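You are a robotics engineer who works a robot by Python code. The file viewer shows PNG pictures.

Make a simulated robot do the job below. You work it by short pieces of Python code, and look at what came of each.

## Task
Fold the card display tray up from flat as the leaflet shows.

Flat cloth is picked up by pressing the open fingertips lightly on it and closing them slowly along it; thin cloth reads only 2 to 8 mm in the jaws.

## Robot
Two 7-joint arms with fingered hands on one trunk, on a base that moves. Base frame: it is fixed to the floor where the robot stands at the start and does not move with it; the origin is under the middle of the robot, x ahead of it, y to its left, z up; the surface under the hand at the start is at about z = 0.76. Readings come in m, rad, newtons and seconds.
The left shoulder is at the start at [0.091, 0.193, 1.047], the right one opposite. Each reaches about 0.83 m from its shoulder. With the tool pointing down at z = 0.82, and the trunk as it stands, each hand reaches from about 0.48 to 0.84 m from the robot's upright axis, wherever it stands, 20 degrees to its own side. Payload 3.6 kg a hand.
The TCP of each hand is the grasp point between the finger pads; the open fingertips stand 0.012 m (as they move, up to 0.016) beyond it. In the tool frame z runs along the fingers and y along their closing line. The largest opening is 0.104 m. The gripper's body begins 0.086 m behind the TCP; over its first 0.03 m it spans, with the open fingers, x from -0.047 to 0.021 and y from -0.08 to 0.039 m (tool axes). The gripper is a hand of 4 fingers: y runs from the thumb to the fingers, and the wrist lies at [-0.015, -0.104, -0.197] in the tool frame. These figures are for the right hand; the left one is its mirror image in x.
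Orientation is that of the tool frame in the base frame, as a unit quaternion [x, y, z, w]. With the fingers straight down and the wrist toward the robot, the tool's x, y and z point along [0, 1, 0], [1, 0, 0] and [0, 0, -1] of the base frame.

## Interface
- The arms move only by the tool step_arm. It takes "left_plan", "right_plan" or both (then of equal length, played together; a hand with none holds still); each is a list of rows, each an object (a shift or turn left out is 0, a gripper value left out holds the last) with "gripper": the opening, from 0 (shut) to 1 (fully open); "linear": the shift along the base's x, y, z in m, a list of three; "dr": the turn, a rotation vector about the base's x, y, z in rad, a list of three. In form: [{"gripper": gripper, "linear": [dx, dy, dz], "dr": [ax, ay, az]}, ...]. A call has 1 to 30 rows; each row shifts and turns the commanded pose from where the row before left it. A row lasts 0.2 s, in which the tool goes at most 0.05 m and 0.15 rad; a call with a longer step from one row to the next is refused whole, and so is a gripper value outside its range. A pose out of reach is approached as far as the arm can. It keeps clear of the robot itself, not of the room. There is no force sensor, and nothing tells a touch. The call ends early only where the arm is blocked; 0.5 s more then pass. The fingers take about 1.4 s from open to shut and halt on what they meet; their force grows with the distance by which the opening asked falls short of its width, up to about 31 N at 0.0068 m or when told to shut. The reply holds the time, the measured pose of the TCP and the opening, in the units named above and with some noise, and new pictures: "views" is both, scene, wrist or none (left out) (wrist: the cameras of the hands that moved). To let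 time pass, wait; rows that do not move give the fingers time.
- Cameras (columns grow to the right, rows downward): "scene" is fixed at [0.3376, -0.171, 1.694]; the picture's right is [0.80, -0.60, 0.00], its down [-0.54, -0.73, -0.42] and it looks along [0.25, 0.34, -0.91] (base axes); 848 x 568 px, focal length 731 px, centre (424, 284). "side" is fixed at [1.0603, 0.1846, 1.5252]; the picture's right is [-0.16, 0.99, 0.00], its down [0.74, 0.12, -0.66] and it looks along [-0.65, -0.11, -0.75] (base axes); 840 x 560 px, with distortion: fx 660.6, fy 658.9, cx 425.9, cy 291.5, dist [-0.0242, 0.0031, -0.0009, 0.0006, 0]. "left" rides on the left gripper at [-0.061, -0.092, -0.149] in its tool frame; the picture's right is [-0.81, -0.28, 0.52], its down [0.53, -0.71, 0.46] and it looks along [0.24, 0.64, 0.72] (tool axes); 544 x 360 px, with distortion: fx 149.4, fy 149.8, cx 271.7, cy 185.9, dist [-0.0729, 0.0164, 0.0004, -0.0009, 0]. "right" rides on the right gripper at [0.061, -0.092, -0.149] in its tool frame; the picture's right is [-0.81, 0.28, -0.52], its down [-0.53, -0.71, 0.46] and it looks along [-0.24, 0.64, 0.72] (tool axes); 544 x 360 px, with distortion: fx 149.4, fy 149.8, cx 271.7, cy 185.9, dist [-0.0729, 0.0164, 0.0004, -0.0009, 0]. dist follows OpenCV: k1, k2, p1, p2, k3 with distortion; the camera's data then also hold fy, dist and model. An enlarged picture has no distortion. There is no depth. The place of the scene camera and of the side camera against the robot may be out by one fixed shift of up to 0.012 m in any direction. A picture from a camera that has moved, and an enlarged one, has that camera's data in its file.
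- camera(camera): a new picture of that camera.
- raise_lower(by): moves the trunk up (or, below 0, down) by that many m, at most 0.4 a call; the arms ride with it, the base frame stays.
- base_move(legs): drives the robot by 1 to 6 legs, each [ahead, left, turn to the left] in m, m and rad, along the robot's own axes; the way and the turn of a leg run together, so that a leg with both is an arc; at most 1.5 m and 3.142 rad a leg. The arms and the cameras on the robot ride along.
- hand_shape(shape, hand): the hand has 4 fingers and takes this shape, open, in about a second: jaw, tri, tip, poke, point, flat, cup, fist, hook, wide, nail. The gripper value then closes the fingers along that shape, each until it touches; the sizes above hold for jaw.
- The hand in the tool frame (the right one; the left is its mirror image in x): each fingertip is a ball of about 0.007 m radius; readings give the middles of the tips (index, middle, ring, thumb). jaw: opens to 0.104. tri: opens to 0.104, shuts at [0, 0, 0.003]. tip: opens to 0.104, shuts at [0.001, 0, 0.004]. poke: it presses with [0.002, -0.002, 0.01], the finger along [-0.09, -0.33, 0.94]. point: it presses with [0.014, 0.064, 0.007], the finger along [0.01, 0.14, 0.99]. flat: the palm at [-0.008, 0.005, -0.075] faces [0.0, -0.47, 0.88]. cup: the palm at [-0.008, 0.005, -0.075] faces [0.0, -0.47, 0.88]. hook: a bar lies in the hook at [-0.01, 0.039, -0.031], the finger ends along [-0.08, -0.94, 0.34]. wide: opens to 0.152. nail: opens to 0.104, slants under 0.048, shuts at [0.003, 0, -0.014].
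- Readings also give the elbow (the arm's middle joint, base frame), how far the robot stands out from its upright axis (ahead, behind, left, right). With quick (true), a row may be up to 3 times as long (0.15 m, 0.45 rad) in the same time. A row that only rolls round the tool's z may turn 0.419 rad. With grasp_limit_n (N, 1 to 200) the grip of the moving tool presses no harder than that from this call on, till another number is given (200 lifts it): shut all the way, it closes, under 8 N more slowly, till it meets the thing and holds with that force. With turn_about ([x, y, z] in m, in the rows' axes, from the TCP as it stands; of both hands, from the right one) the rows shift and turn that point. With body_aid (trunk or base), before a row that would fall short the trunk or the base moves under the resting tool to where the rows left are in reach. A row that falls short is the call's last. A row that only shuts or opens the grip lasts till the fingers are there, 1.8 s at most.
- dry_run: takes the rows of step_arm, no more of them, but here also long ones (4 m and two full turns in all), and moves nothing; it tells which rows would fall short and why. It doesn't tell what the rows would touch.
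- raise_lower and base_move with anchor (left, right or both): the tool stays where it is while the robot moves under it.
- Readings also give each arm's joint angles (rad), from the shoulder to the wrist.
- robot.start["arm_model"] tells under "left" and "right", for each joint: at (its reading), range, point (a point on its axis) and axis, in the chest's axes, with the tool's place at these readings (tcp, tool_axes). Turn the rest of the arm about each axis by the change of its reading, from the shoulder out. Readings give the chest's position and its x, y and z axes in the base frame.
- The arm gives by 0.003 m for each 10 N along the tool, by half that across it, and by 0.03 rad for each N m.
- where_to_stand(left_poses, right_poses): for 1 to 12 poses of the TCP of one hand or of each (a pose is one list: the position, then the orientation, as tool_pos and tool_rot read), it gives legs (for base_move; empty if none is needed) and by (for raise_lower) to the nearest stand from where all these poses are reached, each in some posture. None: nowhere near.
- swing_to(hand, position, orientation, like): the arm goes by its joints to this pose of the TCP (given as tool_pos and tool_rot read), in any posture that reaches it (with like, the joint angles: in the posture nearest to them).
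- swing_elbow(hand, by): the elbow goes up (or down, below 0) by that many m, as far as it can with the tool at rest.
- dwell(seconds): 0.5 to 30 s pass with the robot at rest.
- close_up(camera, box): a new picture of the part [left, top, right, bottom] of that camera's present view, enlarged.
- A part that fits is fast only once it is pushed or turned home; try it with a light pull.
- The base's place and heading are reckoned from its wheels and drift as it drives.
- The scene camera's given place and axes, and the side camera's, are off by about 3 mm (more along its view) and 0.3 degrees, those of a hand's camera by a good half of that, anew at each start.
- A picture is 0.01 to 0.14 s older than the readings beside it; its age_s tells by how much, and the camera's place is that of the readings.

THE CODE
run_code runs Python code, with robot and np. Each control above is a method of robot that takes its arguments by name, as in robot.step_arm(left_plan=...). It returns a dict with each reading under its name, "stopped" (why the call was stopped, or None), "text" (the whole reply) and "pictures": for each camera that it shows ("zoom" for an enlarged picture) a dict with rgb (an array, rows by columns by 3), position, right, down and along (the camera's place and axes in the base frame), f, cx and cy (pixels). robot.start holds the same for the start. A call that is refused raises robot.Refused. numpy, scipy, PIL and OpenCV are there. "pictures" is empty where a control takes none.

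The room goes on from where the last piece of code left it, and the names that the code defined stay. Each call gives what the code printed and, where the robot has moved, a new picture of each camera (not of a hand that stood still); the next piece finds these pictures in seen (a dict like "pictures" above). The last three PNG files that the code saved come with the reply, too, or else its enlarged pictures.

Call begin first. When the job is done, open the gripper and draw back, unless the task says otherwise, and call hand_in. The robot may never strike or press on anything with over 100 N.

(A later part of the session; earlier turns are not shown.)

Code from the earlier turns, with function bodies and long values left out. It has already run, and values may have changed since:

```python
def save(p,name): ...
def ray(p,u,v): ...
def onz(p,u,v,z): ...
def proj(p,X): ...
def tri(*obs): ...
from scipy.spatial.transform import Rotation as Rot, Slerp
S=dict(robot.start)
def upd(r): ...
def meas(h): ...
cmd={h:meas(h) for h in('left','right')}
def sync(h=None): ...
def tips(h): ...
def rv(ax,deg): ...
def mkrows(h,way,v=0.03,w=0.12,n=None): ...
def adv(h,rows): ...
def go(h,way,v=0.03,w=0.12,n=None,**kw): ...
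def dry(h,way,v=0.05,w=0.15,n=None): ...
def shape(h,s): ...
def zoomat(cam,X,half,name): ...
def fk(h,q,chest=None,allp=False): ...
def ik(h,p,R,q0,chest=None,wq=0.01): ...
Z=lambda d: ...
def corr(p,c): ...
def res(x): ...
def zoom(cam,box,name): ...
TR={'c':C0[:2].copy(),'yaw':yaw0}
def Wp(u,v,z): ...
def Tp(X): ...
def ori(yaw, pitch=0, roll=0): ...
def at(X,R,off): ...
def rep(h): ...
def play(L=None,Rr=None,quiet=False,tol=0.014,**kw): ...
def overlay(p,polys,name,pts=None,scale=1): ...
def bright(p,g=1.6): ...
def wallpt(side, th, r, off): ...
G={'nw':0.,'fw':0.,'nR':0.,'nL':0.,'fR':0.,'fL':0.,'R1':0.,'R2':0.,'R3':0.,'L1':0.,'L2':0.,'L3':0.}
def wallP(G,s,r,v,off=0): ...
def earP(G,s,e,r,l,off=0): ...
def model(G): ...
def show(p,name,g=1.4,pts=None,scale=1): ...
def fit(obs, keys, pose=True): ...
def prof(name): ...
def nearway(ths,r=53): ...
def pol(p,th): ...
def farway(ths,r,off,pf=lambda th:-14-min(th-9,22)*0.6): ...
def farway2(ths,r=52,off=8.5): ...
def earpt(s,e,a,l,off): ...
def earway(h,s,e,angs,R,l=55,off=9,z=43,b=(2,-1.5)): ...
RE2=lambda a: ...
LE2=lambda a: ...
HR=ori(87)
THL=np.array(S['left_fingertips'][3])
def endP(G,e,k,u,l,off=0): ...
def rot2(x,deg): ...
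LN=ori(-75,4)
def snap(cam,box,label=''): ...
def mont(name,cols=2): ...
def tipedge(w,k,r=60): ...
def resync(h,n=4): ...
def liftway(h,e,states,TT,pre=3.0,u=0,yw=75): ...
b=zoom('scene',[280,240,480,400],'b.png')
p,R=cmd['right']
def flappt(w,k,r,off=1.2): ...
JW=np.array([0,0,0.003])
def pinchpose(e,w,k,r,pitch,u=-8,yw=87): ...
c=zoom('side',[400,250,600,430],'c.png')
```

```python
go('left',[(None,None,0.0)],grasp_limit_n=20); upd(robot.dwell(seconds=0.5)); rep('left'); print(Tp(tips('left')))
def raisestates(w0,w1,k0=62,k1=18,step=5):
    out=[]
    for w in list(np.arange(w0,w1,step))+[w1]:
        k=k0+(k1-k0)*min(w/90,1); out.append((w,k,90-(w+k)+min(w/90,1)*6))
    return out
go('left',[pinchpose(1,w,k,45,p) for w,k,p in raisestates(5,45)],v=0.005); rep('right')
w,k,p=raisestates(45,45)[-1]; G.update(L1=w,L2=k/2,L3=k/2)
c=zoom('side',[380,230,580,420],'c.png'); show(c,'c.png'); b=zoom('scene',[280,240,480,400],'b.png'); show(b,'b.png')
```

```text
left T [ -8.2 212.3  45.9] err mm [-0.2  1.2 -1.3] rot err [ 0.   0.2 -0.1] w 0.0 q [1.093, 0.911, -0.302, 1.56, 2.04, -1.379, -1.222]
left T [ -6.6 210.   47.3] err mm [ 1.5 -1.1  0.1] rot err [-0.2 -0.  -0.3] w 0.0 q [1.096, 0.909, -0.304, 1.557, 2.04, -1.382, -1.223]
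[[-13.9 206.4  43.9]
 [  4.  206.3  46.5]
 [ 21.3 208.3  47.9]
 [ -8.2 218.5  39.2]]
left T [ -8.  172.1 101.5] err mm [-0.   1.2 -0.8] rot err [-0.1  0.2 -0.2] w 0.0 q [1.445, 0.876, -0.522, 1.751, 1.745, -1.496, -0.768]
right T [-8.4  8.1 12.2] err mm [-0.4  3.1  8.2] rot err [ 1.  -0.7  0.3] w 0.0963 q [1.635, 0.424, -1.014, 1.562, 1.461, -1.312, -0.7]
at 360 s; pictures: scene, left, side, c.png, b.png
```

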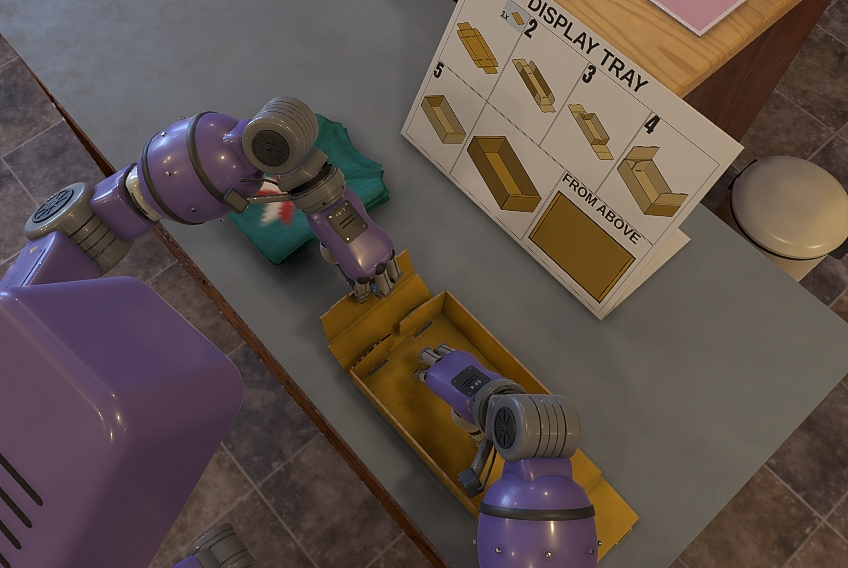

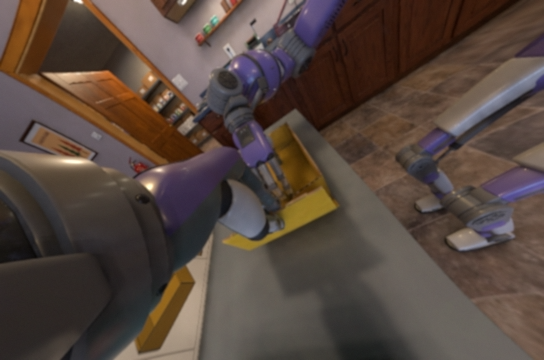

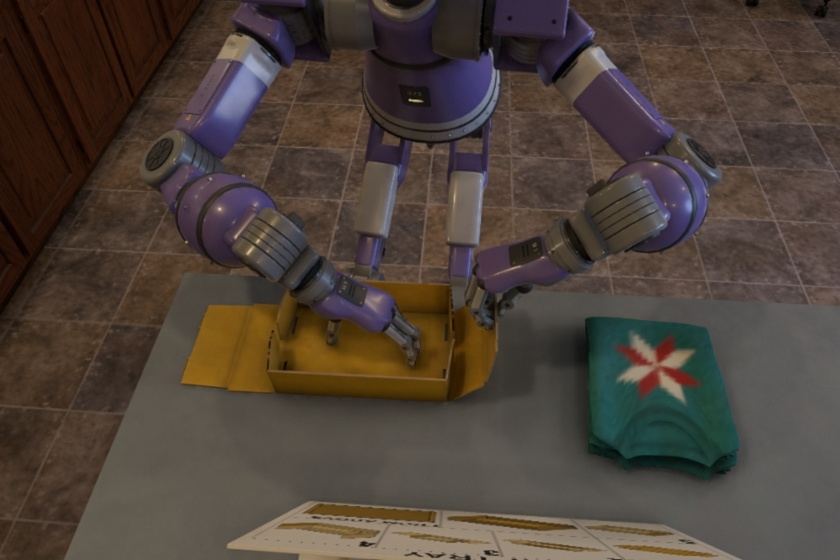

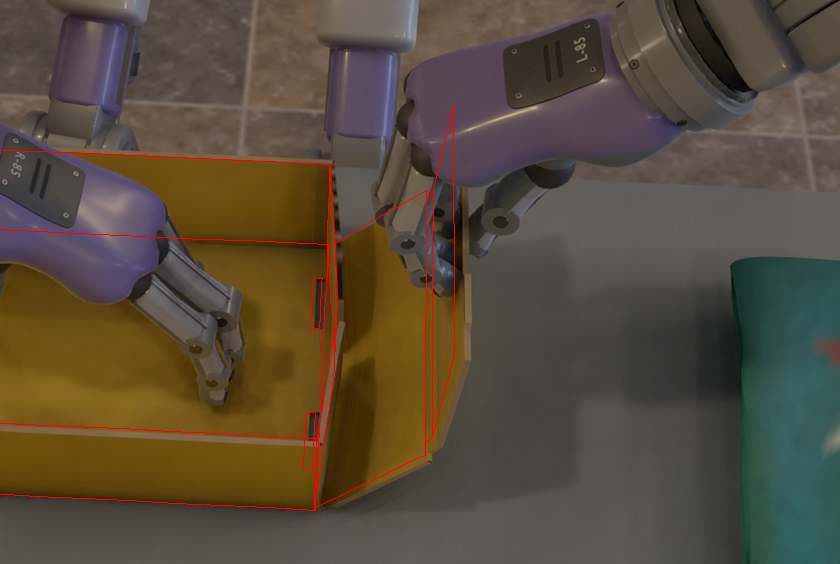

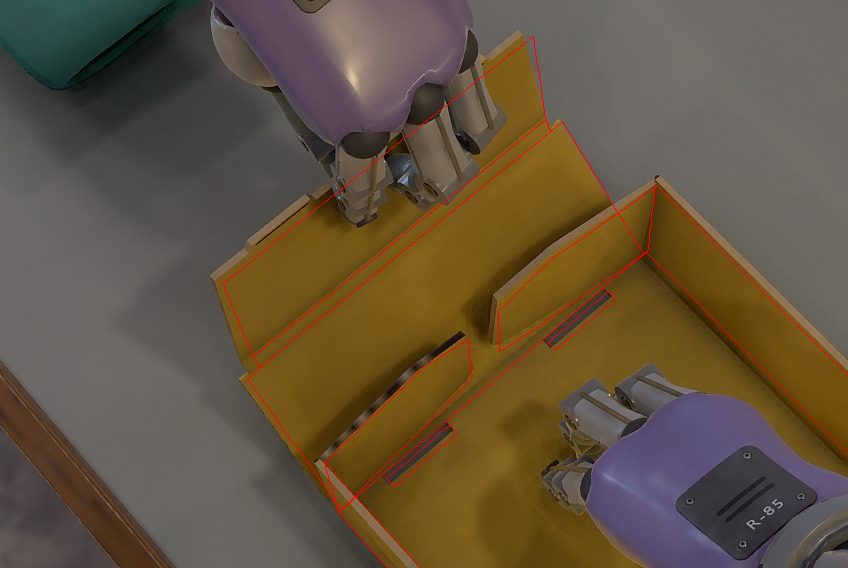

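```python
fit([(b,(384,477),(-56.2,113.8,2)),(b,(607,289),(56.2,113.8,2)),(c,(315,279),(-56.2,109.5,2)),(c,(308,412),(24.8,109.5,2))],[]); print(Tp(tips('left')))
go('left',[pinchpose(1,w,k,45,p) for w,k,p in raisestates(50,70)],v=0.004); rep('right')
snap('side',[380,230,560,420],'70'); snap('scene',[290,250,480,400],'70')
go('left',[pinchpose(1,w,k,45,p) for w,k,p in raisestates(74,90,step=4)],v=0.004); rep('right')
c=snap('side',[380,230,560,420],'90'); b=snap('scene',[290,250,480,400],'90'); mont('a.png')
w,k,p=raisestates(90,90)[-1]; G.update(L1=w,L2=k/2,L3=k/2,nL=90,fL=90); show(c,'c.png'); show(b,'b.png')
```

```text
c [0.5303 0.0131] yaw 5.7 {} res mm [0.4 0.2 0.7 0.1]
[[-15.7 169.2  98.5]
 [  3.1 168.9  98.7]
 [ 19.4 169.5 101.4]
 [ -9.6 181.   97. ]]
left T [ -7.1 135.7 116.7] err mm [ 0.9  1.5 -1.5] rot err [-0.3  0.3 -0.4] w 0.0 q [1.637, 0.749, -0.668, 1.768, 1.595, -1.627, -0.572]
right T [-8.1  6.6 12. ] err mm [-0.1  2.6  8. ] rot err [ 1.4 -0.8  0.2] w 0.1069 q [1.634, 0.424, -1.012, 1.564, 1.461, -1.307, -0.7]
left T [ -8.  102.9 118.5] err mm [-0.   1.3 -2. ] rot err [ 0.1  0.4 -0.1] w 0.0 q [1.756, 0.616, -0.794, 1.738, 1.484, -1.728, -0.445]
right T [-8.3  6.  12.5] err mm [-0.2  2.   8.5] rot err [ 1.5 -0.7  0.2] w 0.109 q [1.632, 0.428, -1.011, 1.566, 1.463, -1.306, -0.7]
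at 368 s; pictures: scene, right, left, side, a.png, c.png, b.png
```

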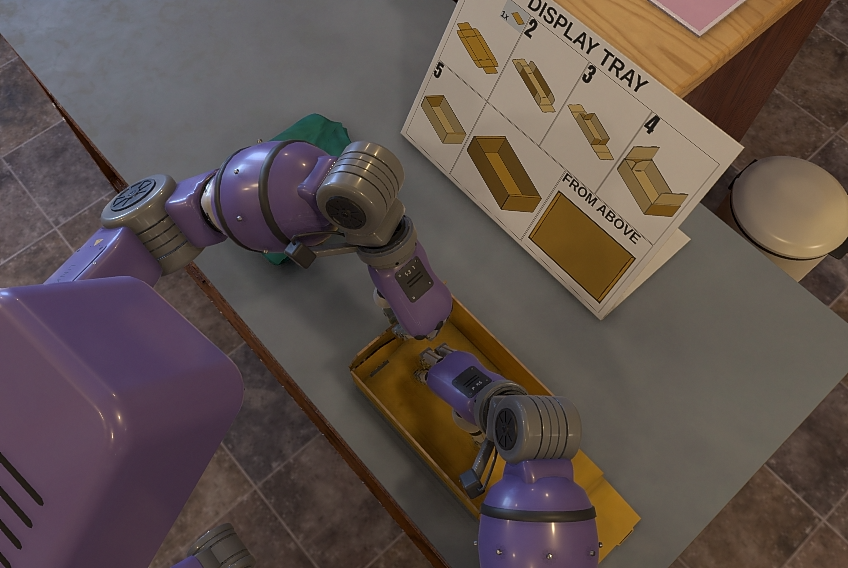

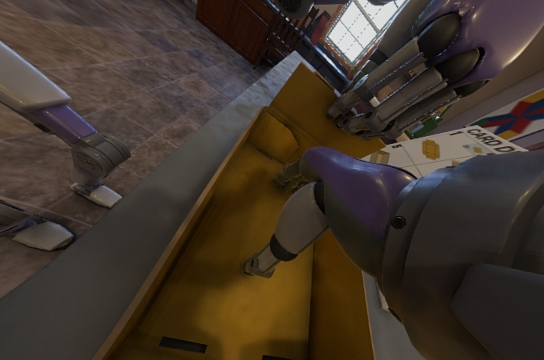

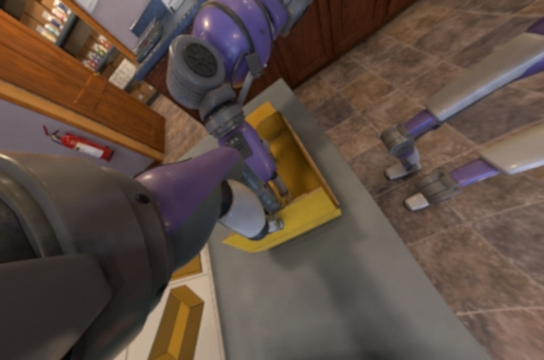

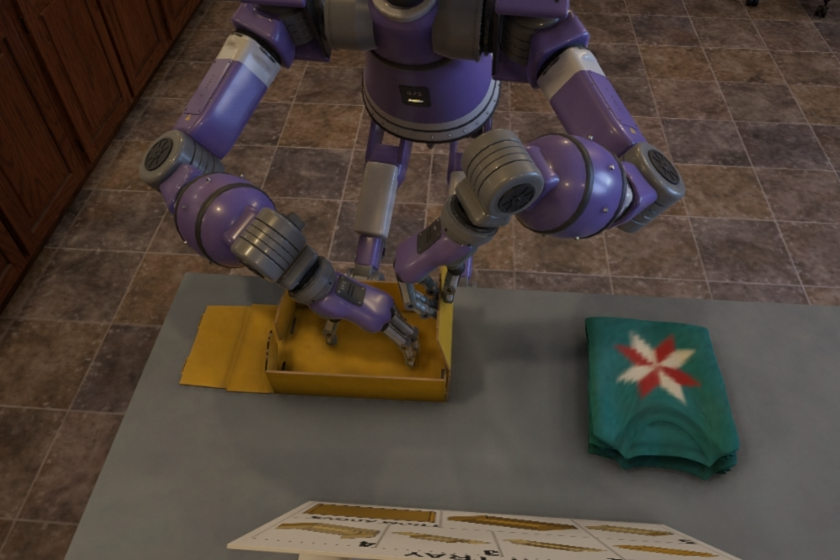

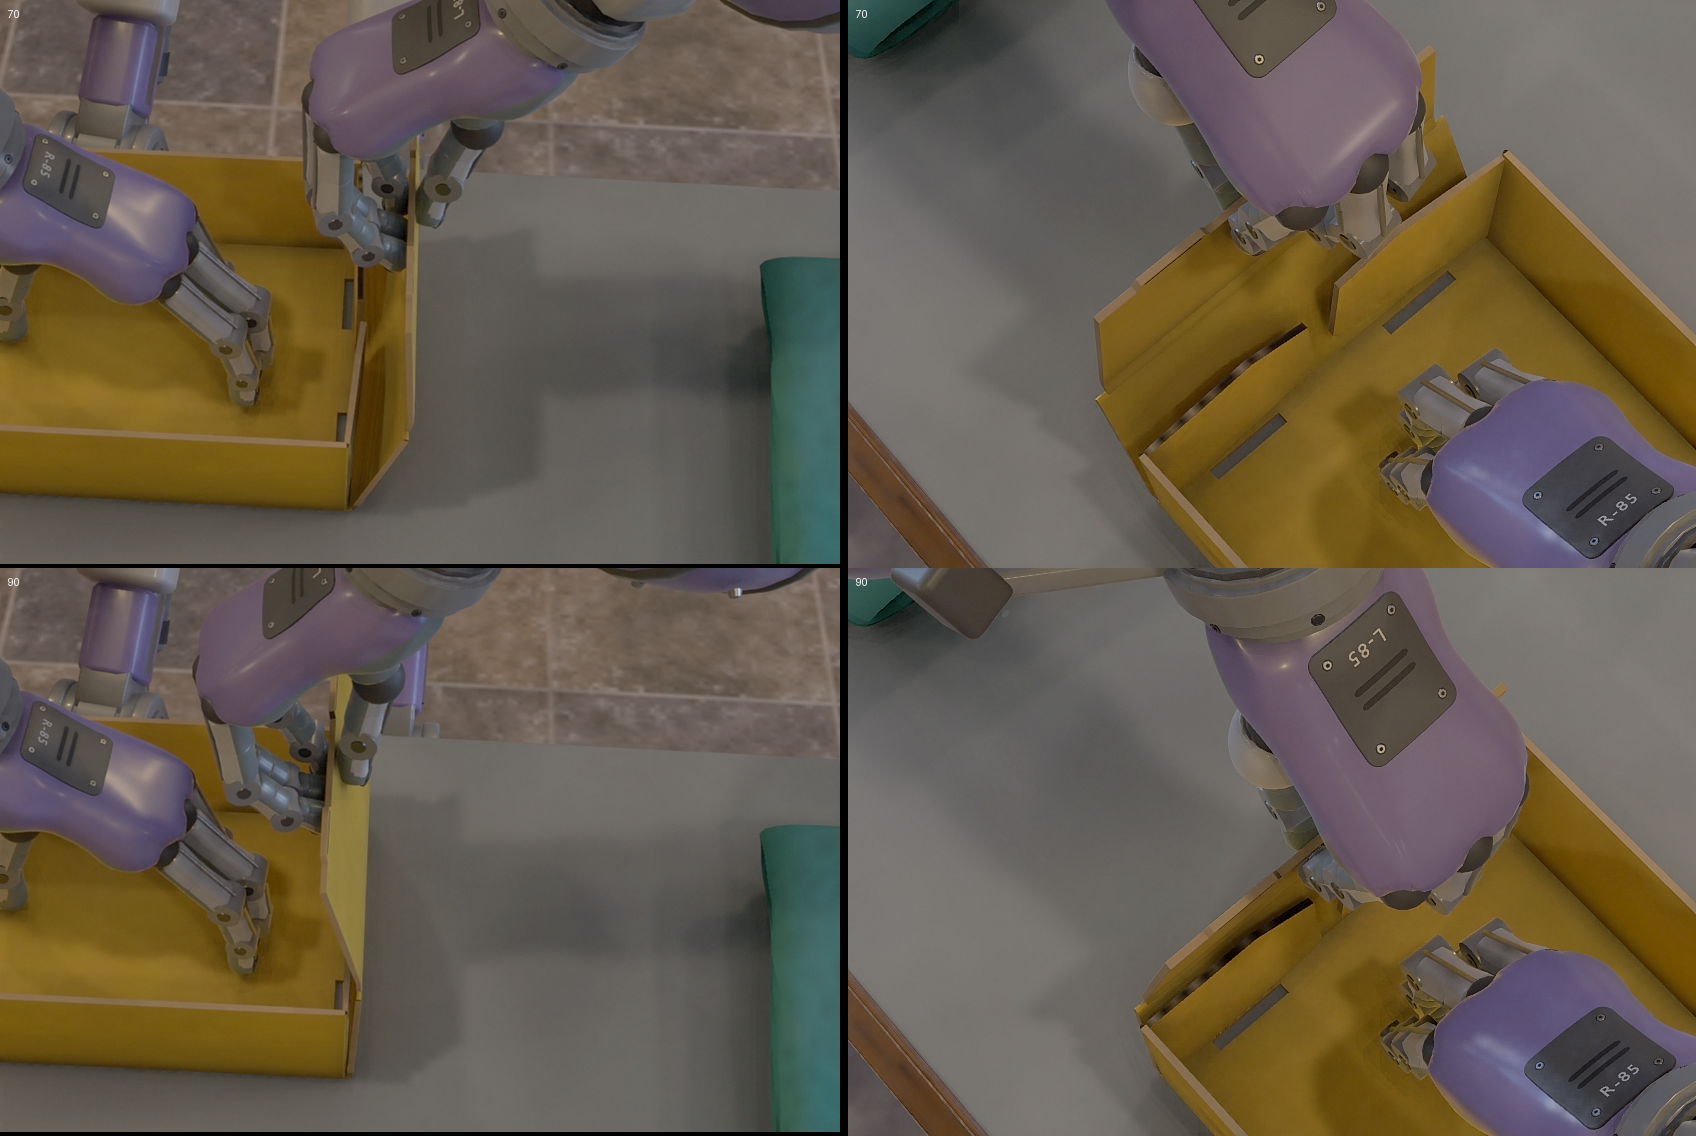

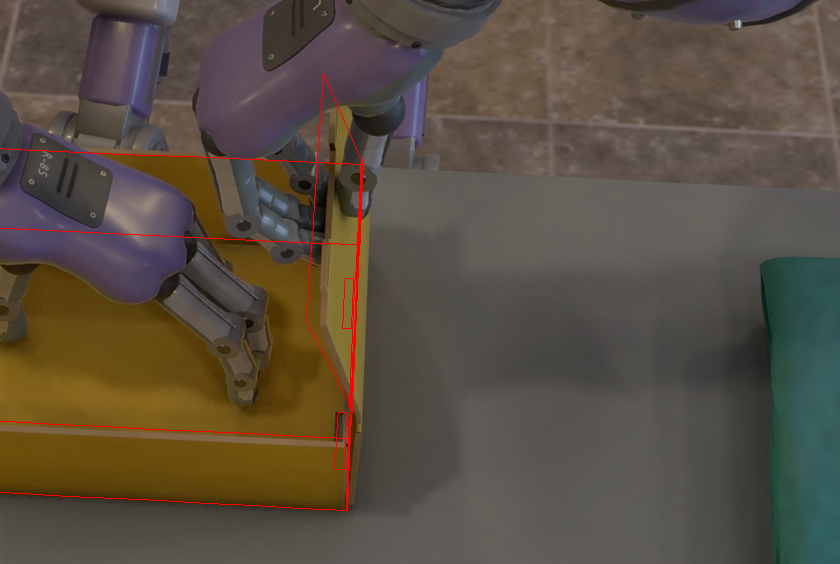

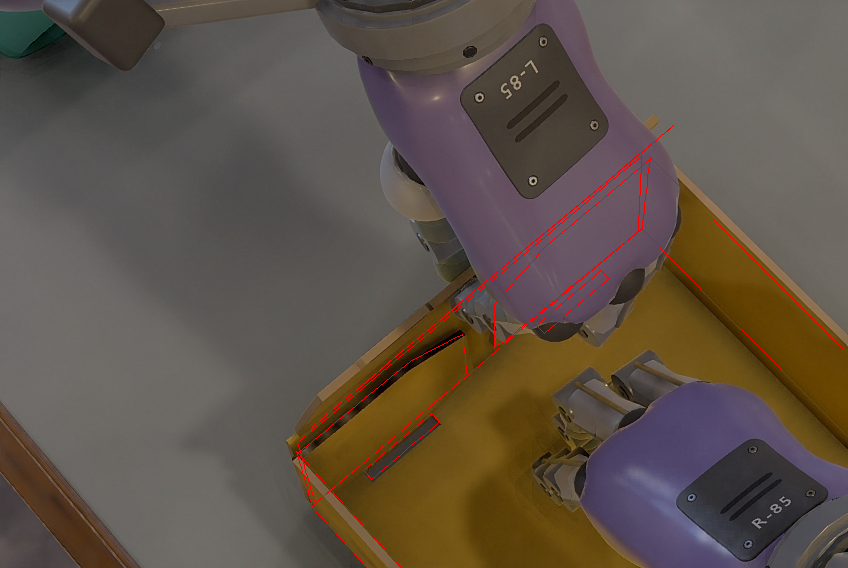

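```python
go('left',[pinchpose(1,w,k,45,p) for w,k,p in[(92,18,-13),(94,18,-14)]],v=0.003); upd(robot.dwell(seconds=0.5)); snap('side',[380,230,560,420],'94')
go('left',[pinchpose(1,w,k,45,p) for w,k,p in[(85,22,-12),(76,27,-9),(68,32,-6)]],v=0.006)
go('left',[(None,None,0.4)],quiet=True,grasp_limit_n=200)
p,R=cmd['left']; go('left',[(p+[0,0,0.06],R),(Wp(-30,230,200),ori(-70,10))],v=0.015)
c=snap('side',[380,230,560,420],'rest'); mont('a.png'); b=zoom('scene',[290,250,480,400],'b.png'); G.update(L1=62,L2=22,L3=22,nL=86,fL=86); show(c,'c.png'); show(b,'b.png')
```

```text
left T [ -6.8  95.9 117.3] err mm [ 1.2  2.4 -2. ] rot err [ 0.   0.3 -0.2] w 0.0 q [1.775, 0.583, -0.822, 1.723, 1.459, -1.744, -0.428]
left T [ -8.1 133.5 117.4] err mm [-0.2 -1.   0.2] rot err [-0.2  0.2 -0.2] w 0.0 q [1.682, 0.744, -0.716, 1.772, 1.58, -1.649, -0.539]
left T [-30.8 230.6 200.2] err mm [-0.8  0.6  0.2] rot err [ 0.1  0.2 -0.2] w 0.04 q [1.477, 1.122, -0.335, 1.904, 1.857, -1.473, -0.454]
at 377 s; pictures: scene, right, left, side, a.png, c.png, b.png
```

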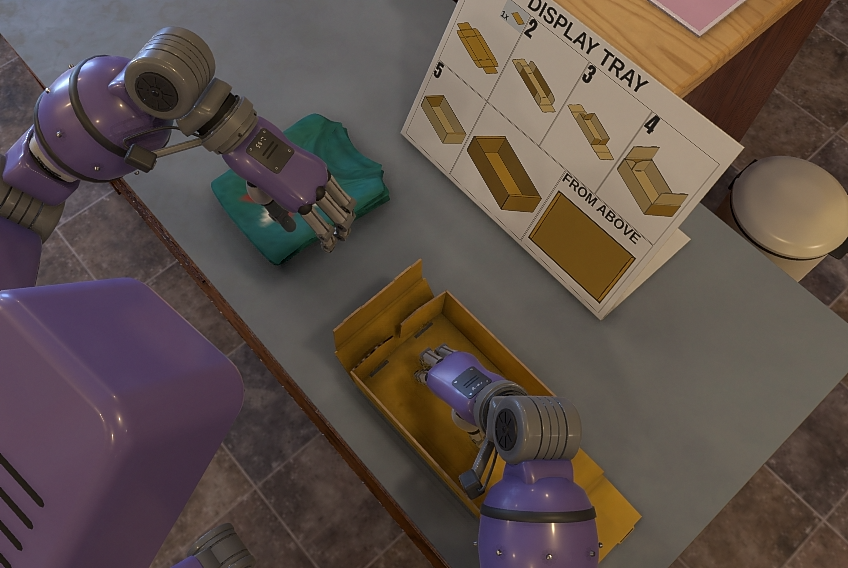

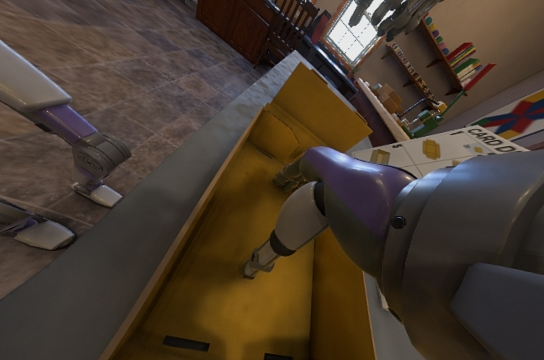

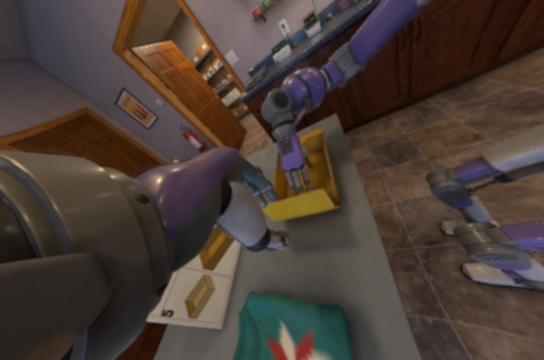

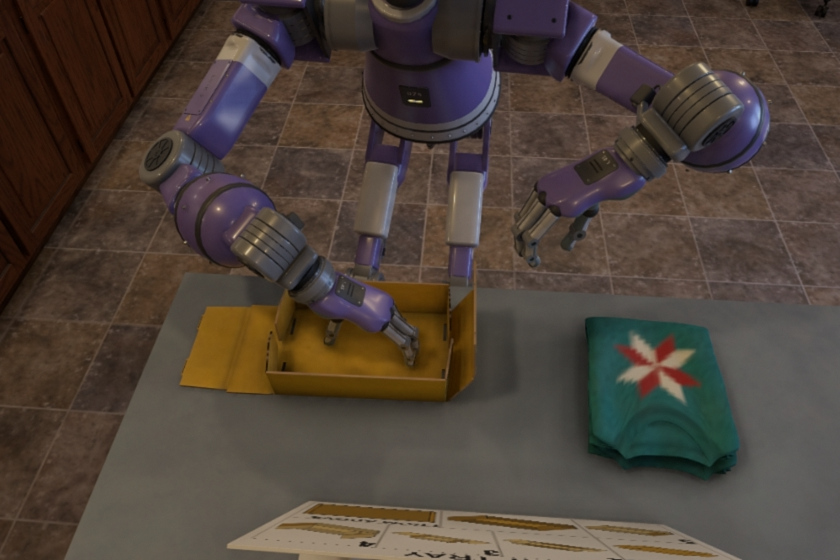

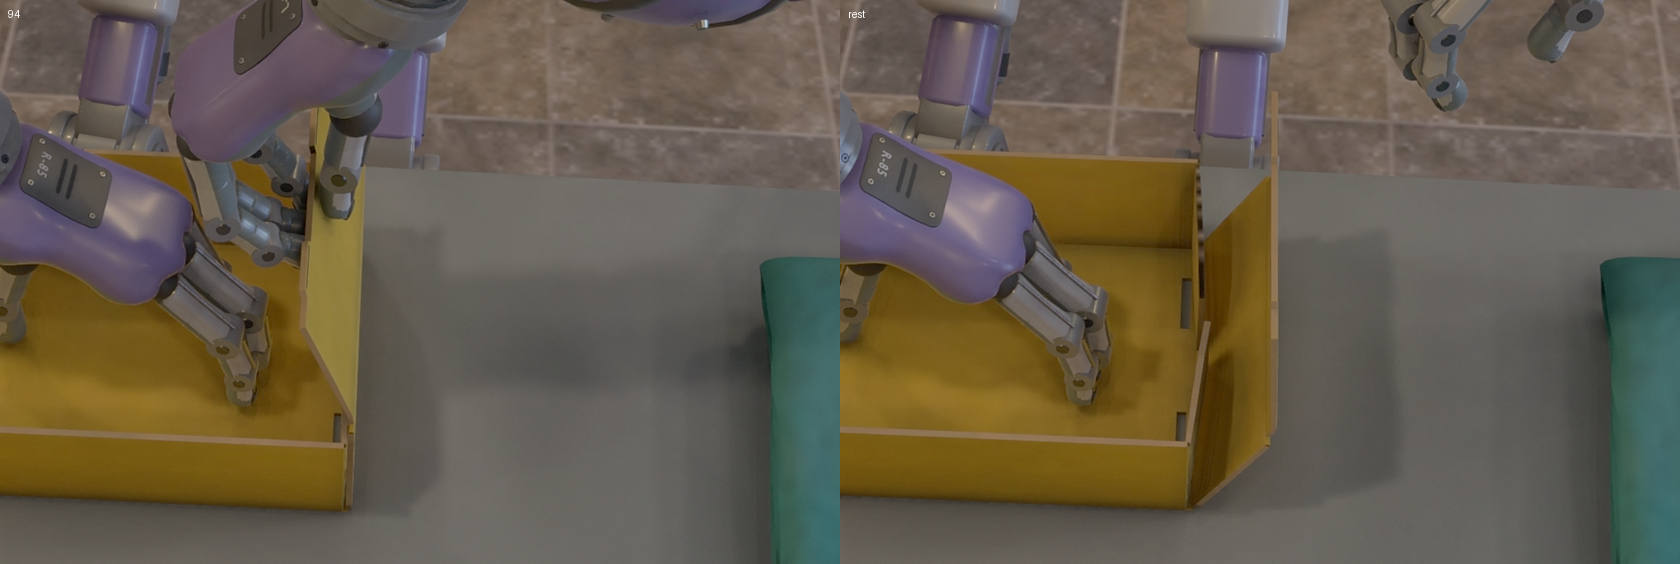

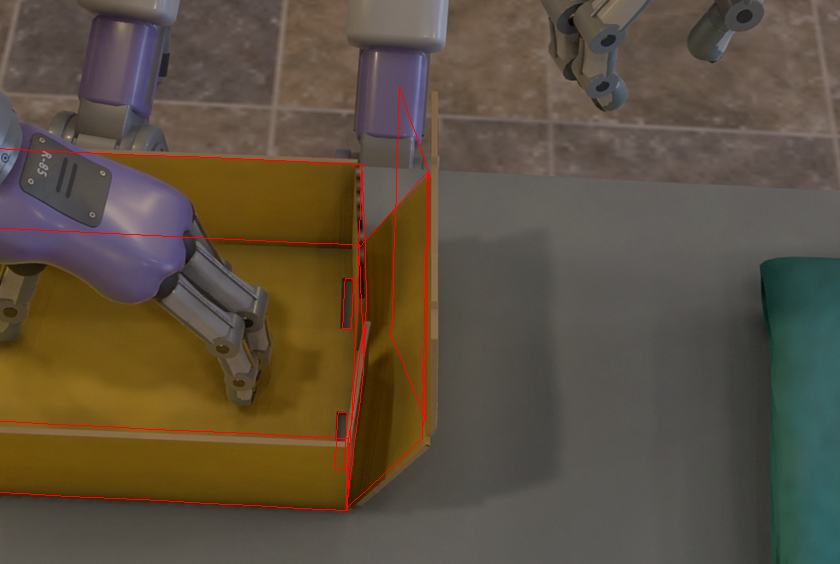

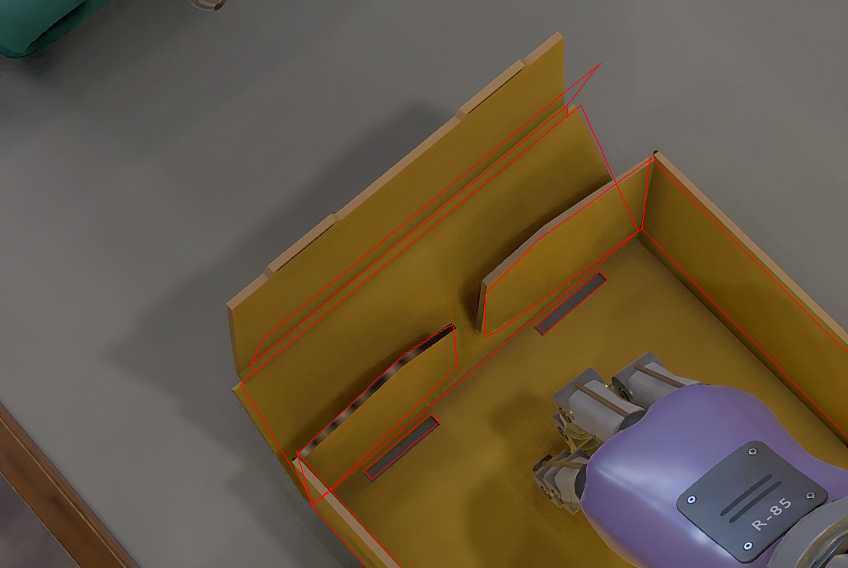

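```python
G.update(L1=61,L2=14,L3=14)
go('right',[(Wp(-8,5,30),HR)],v=0.006); go('right',[(Wp(-8,0,110),HR),(Wp(-20,-230,130),ori(70,4))],v=0.025)
shape('right','nail'); go('right',[(None,None,0.45)],quiet=True)
go('left',[(Wp(-20,60,210),ori(-85,0)),(Wp(-10,-8,150),ori(-88))],v=0.025); shape('left','wide'); HL=ori(-88)
go('left',[(None,None,0.72)],quiet=True); go('left',[(Wp(-10,-8,30),HL)],v=0.015); resync('left',2)
go('left',[(Wp(-10,-8,3),HL)],v=0.005); print(Tp(tips('left')))
print(S['right_fingertips'])
a=zoom('side',[170,240,480,440],'a.png'); show(a,'a.png'); b=zoom('scene',[440,400,660,568],'b.png'); show(b,'b.png')
```

```text
right T [-9.   4.2 30.6] err mm [-1.  -0.8  0.6] rot err [-0.1 -0.3  0.1] w 0.104 q [1.676, 0.421, -1.004, 1.578, 1.471, -1.36, -0.656]
right T [ -19.9 -227.   131.2] err mm [0.1 3.  1.2] rot err [-0.1  0.2  0.1] w 0.104 q [1.665, 0.944, -0.688, 1.635, 1.78, -1.496, -0.735]
right nail [[0.0017, 0.058, 0.0019], [-0.0091, -0.0028, -0.0447], [-0.0251, -0.0079, -0.0513], [0.0001, -0.06, 0.0018]] 0.1039
left T [-10.1  -7.  150.1] err mm [-0.1  1.   0.1] rot err [-0.   0.2  0.1] w 0.04 q [1.81, 0.429, -0.815, 1.679, 1.484, -1.56, -0.347]
left wide [[-0.0063, 0.0815, -0.0142], [0.0107, 0.0787, -0.0107], [0.0279, 0.0802, -0.015], [0.002, -0.082, -0.0148]] 0.1488
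left T [-10.   -6.   30.2] err mm [0.  2.  0.2] rot err [-0.1  0.2  0.1] w 0.1078 q [1.585, 0.476, -0.902, 1.684, 1.354, -1.365, -0.483]
resync left [[-0.0, 1.9, 0.0], [-0.1, 1.9, 0.1]]
left T [ -9.5 -10.7   9.4] err mm [ 0.5 -2.7  6.4] rot err [-1.3 -0.7 -0.4] w 0.1088 q [1.539, 0.473, -0.909, 1.669, 1.333, -1.314, -0.527]
[[-14.  -71.8   8.9]
 [  2.8 -72.1   8.7]
 [ 20.9 -71.8  12.7]
 [-11.5  52.4   8.6]]
[[0.0014, 0.0307, -0.0134], [-0.008, -0.0048, -0.0475], [-0.025, -0.0073, -0.055], [0.0016, -0.0308, -0.0148]]
at 394 s; pictures: scene, right, left, side, a.png, b.png
```

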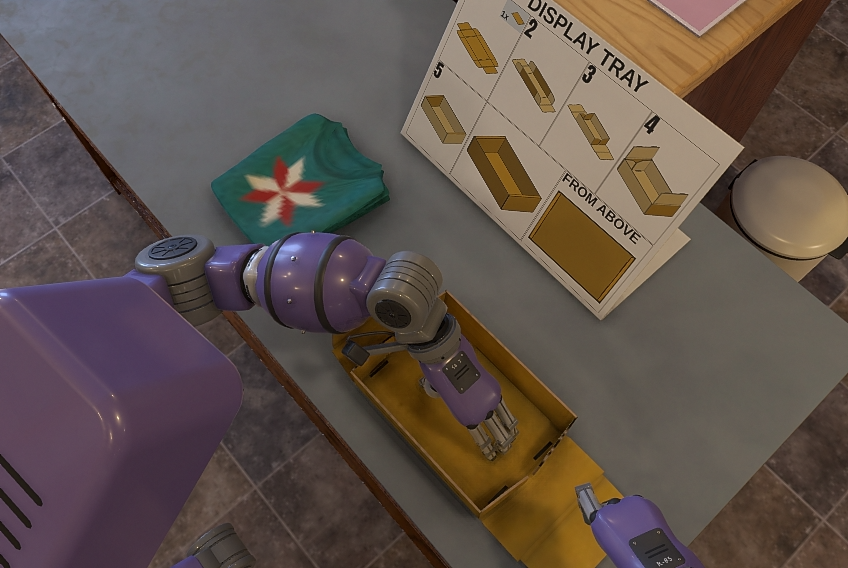

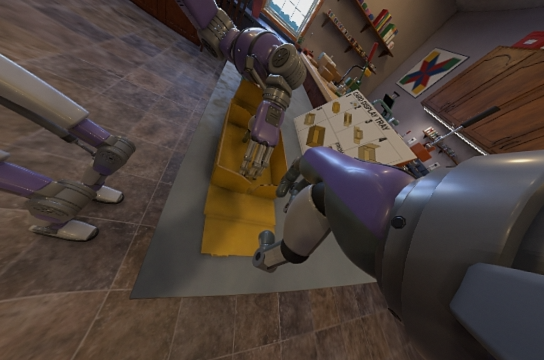

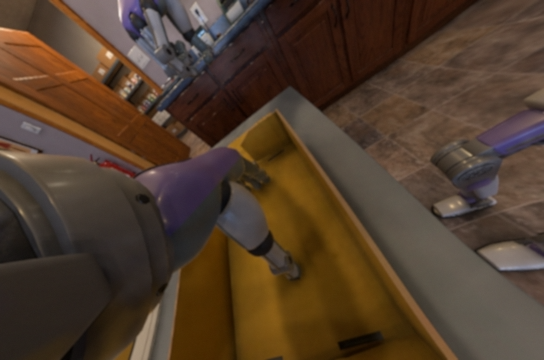

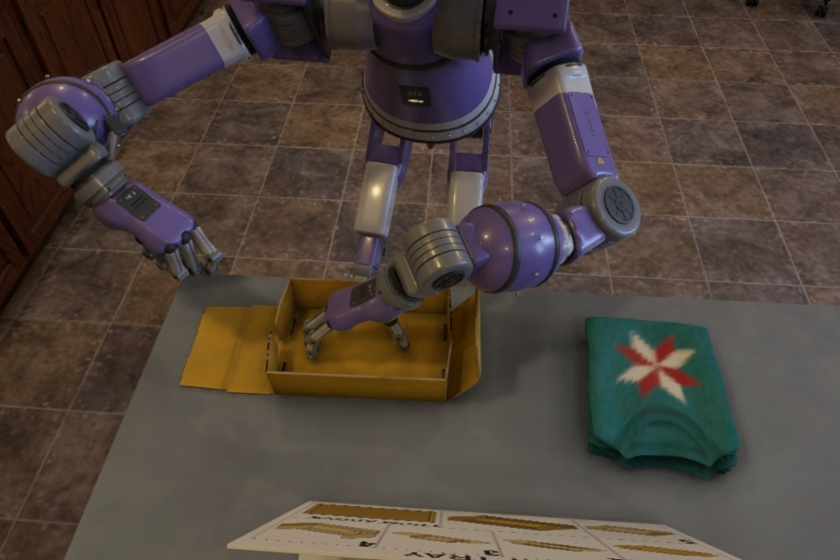

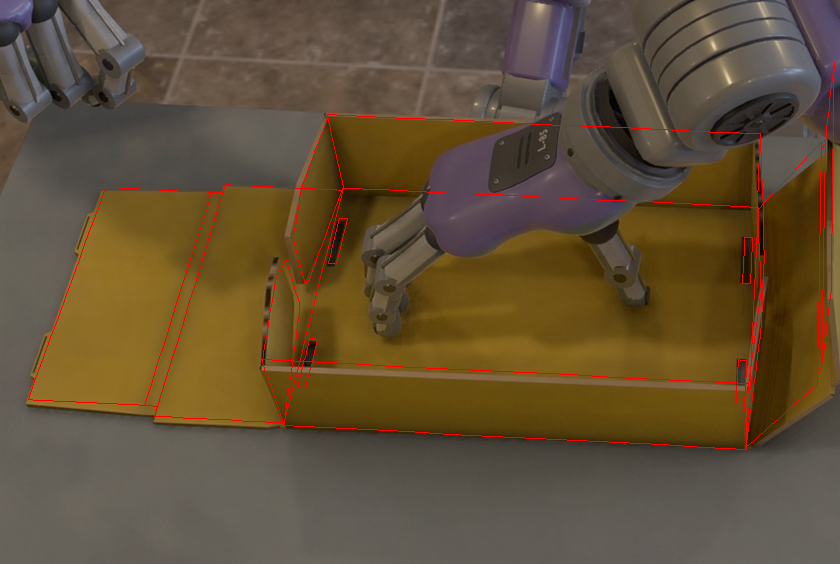

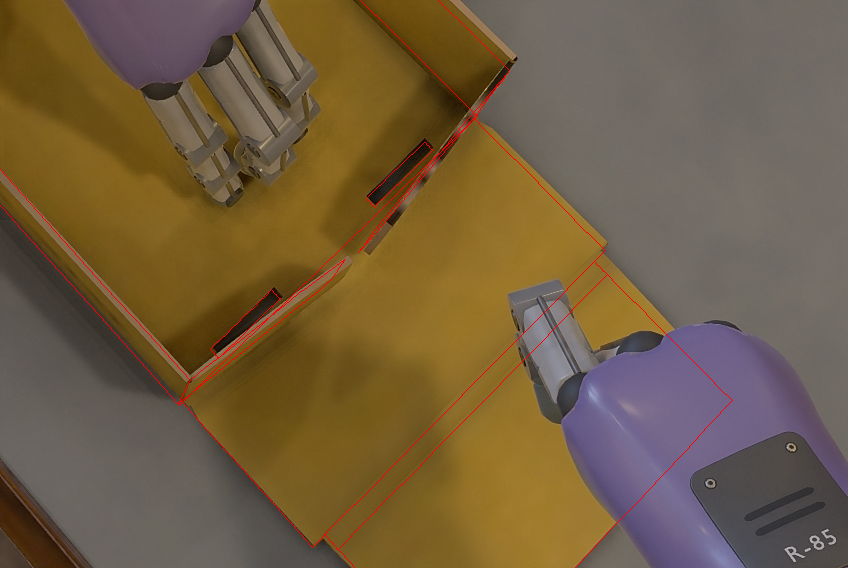

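```python
print(S['left_elbow']); r=upd(robot.swing_elbow(hand='left',by=0.05)); print(S['left_elbow']); rep('left')
fit([(a,(27,403),(70.5,-248.5,2)),(a,(103,191),(-70.5,-248.5,2)),(a,(346,219),(-56.2,-109.5,2)),(b,(211,347),(-56.2,-109.5,2)),(b,(425,139),(56.2,-109.5,2)),(a,(742,238),(-56.2,109.5,2))],[])
THR=np.array(S['right_fingertips'][3]); RN=ori(75,4)
go('right',[at(Wp(0,-261,60),RN,THR),at(Wp(0,-261,18),RN,THR)],v=0.012); resync('right',3)
go('right',[at(Wp(0,-261,9),RN,THR)],v=0.004); go('right',[at(Wp(0,-261,5),RN,THR)],v=0.004); print(Tp(tips('right'))[[0,3]])
go('right',[at(Wp(0,-253,5),RN,THR)],v=0.0015); print(Tp(tips('right'))[3])
snap('right',[235,200,305,270],'0')
for st in([(0,3,4),(0,8,4),(0,14,4),(0,20,4)],):
    go('right',liftway('right',-1,st,THR),v=0.002); print(st[-1],Tp(tips('right'))[3],S['right_fingertips'][3]); snap('right',[235,200,305,270],str(st[-1]))
mont('a.png'); c=zoom('side',[150,240,500,440],'c.png'); G.update(R1=0,R2=10,R3=10); show(c,'c.png')
```

```text
[0.3317, 0.3137, 0.8873]
[0.3441, 0.3404, 0.9328]
left T [ -9.9 -10.6   9.6] err mm [ 0.1 -2.6  6.6] rot err [-1.3 -0.7 -0.5] w 0.1101 q [1.737, 0.571, -1.199, 1.672, 1.499, -1.108, -0.494]
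c [0.531  0.0131] yaw 6.04 {} res mm [0.2 0.7 0.6 0.8 0.4 1.2]
right T [   7.1 -230.5    3.9] err mm [-2.7  0.2 -1.5] rot err [ 0.  -0.  -0.1] w 0.0467 q [1.518, 0.826, -0.77, 1.395, 1.71, -1.381, -1.073]
resync right [[-2.8, 0.2, -1.3], [-2.8, 0.2, -1.3], [-2.7, 0.2, -1.3]]
right T [  12.7 -229.9   -2. ] err mm [2.9 0.8 1.6] rot err [-0.1 -0.1 -0.1] w 0.0467 q [1.518, 0.806, -0.773, 1.365, 1.702, -1.375, -1.091]
right T [  11.2 -230.5   -5.7] err mm [1.5 0.3 1.9] rot err [-0.2 -0.  -0.2] w 0.0467 q [1.511, 0.806, -0.773, 1.361, 1.7, -1.37, -1.098]
[[  17.7 -201.4    9.7]
 [   1.4 -260.6    7. ]]
right T [  10.8 -224.3   -5.2] err mm [ 1.  -1.5  2.4] rot err [-0.1 -0.1 -0.1] w 0.0477 q [1.51, 0.799, -0.777, 1.377, 1.691, -1.365, -1.079]
[   1.1 -255.3    6.2]
right T [  12.  -223.    15.9] err mm [ 2.3 -3.8  1.1] rot err [-0.1 -0.1 -0.1] w 0.0469 q [1.541, 0.805, -0.764, 1.405, 1.695, -1.396, -1.033]
(0, 20, 4) [   2.9 -253.3   27.9] [0.0009, -0.0308, -0.0141]
at 406 s; pictures: scene, right, side, t.png, a.png, c.png
```

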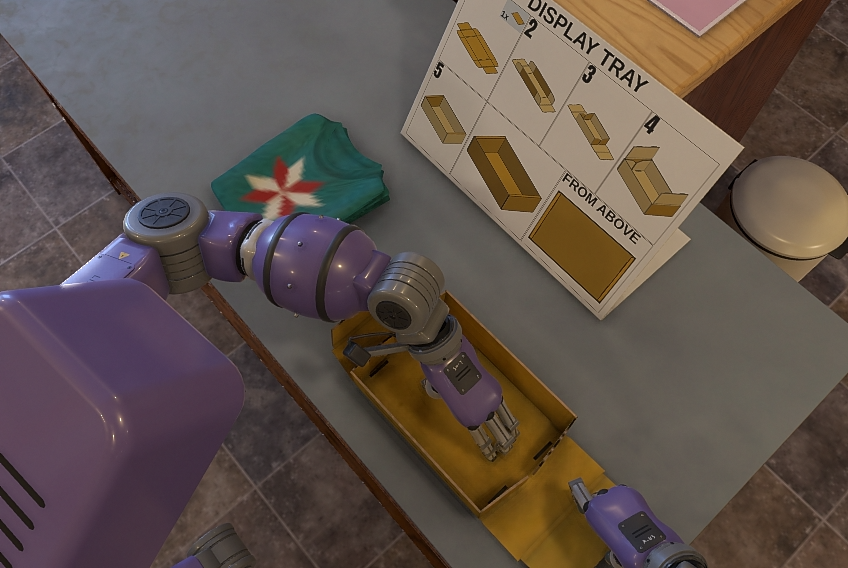

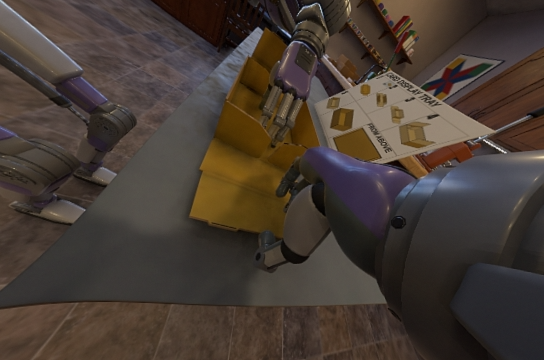

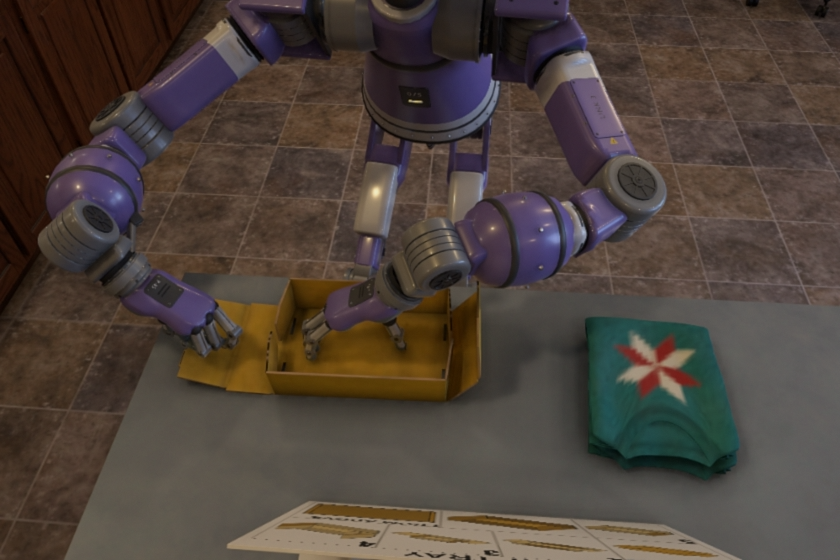

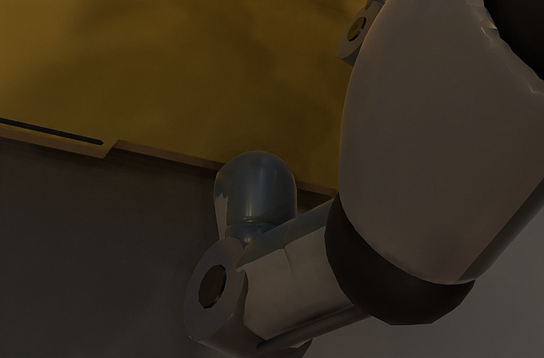

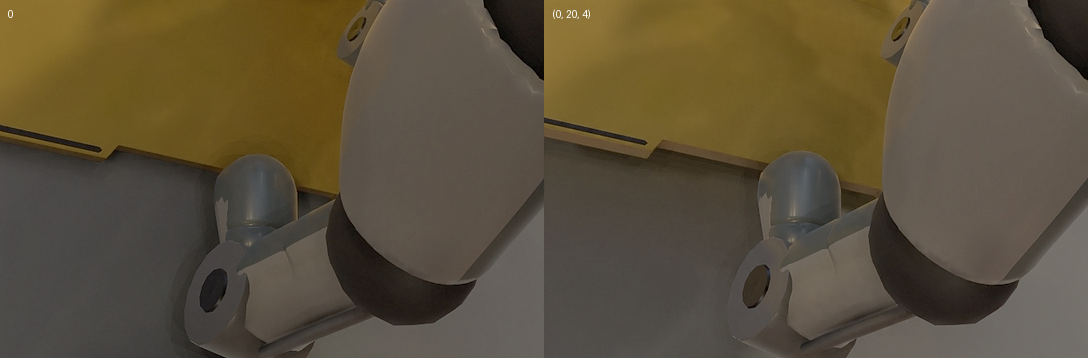

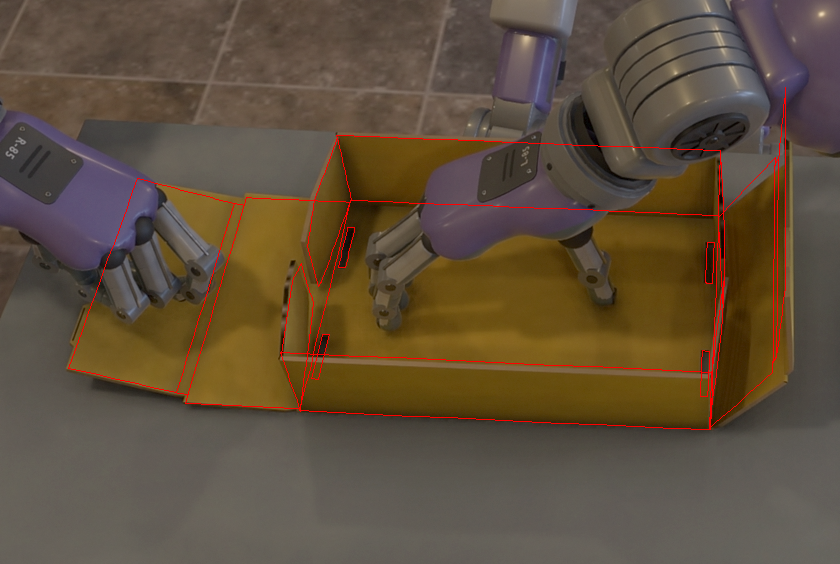

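```python
for st,pr in(([(0,k,4) for k in range(25,51,5)],3.5),([(0,k,4) for k in range(55,76,5)],4),([(0,80,5),(0,85,6),(0,90,8),(0,95,9),(0,100,10),(0,105,11),(0,110,12)],4.5)):
    go('right',liftway('right',-1,st,THR,pre=pr),v=0.0025); print(st[-1],Tp(tips('right'))[3]); snap('side',[150,240,350,420],str(st[-1]))
go('right',liftway('right',-1,[(0,k,12-(110-k)*0.12) for k in range(100,39,-10)],THR,pre=3.5),v=0.005)
p,R=cmd['right']; go('right',[(p+Z(TR['yaw']).apply([0,-0.015,0.005]),R),(p+Z(TR['yaw']).apply([-0.01,-0.03,0.075]),ori(78,20))],v=0.012)
c=snap('side',[150,240,350,420],'rest'); mont('a.png'); b=zoom('scene',[440,400,660,568],'b.png'); G.update(R1=0,R2=31,R3=31); show(c,'c.png'); show(b,'b.png')
```

```text
right T [  11.3 -204.1   43.3] err mm [ 1.5 -2.7  3.1] rot err [-0.1 -0.1 -0.1] w 0.0465 q [1.581, 0.794, -0.761, 1.463, 1.686, -1.421, -0.942]
(0, 50, 4) [   1.9 -234.7   55.8]
right T [  10.9 -180.3   54.4] err mm [ 1.1 -1.5  2.2] rot err [-0.1 -0.1 -0.1] w 0.0465 q [1.599, 0.766, -0.77, 1.51, 1.663, -1.414, -0.867]
(0, 75, 4) [   1.5 -211.    66.9]
right T [  10.4 -142.9   57.1] err mm [0.3 0.3 2. ] rot err [ 0.1 -0.2  0.2] w 0.0465 q [1.541, 0.752, -0.747, 1.55, 1.735, -1.302, -0.878]
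(0, 110, 12) [   0.8 -175.    64.9]
right T [  10.3 -209.    34.6] err mm [ 0.5 -0.4  2. ] rot err [-0.1 -0.2  0.1] w 0.0465 q [1.569, 0.801, -0.768, 1.452, 1.688, -1.41, -0.972]
right T [  -0.5 -241.1  109.2] err mm [-0.3 -2.4  1.6] rot err [-0.1 -0.1  0.1] w 0.0465 q [1.562, 0.874, -0.604, 1.349, 1.998, -1.508, -1.14]
at 425 s; pictures: scene, right, side, a.png, c.png, b.png
```

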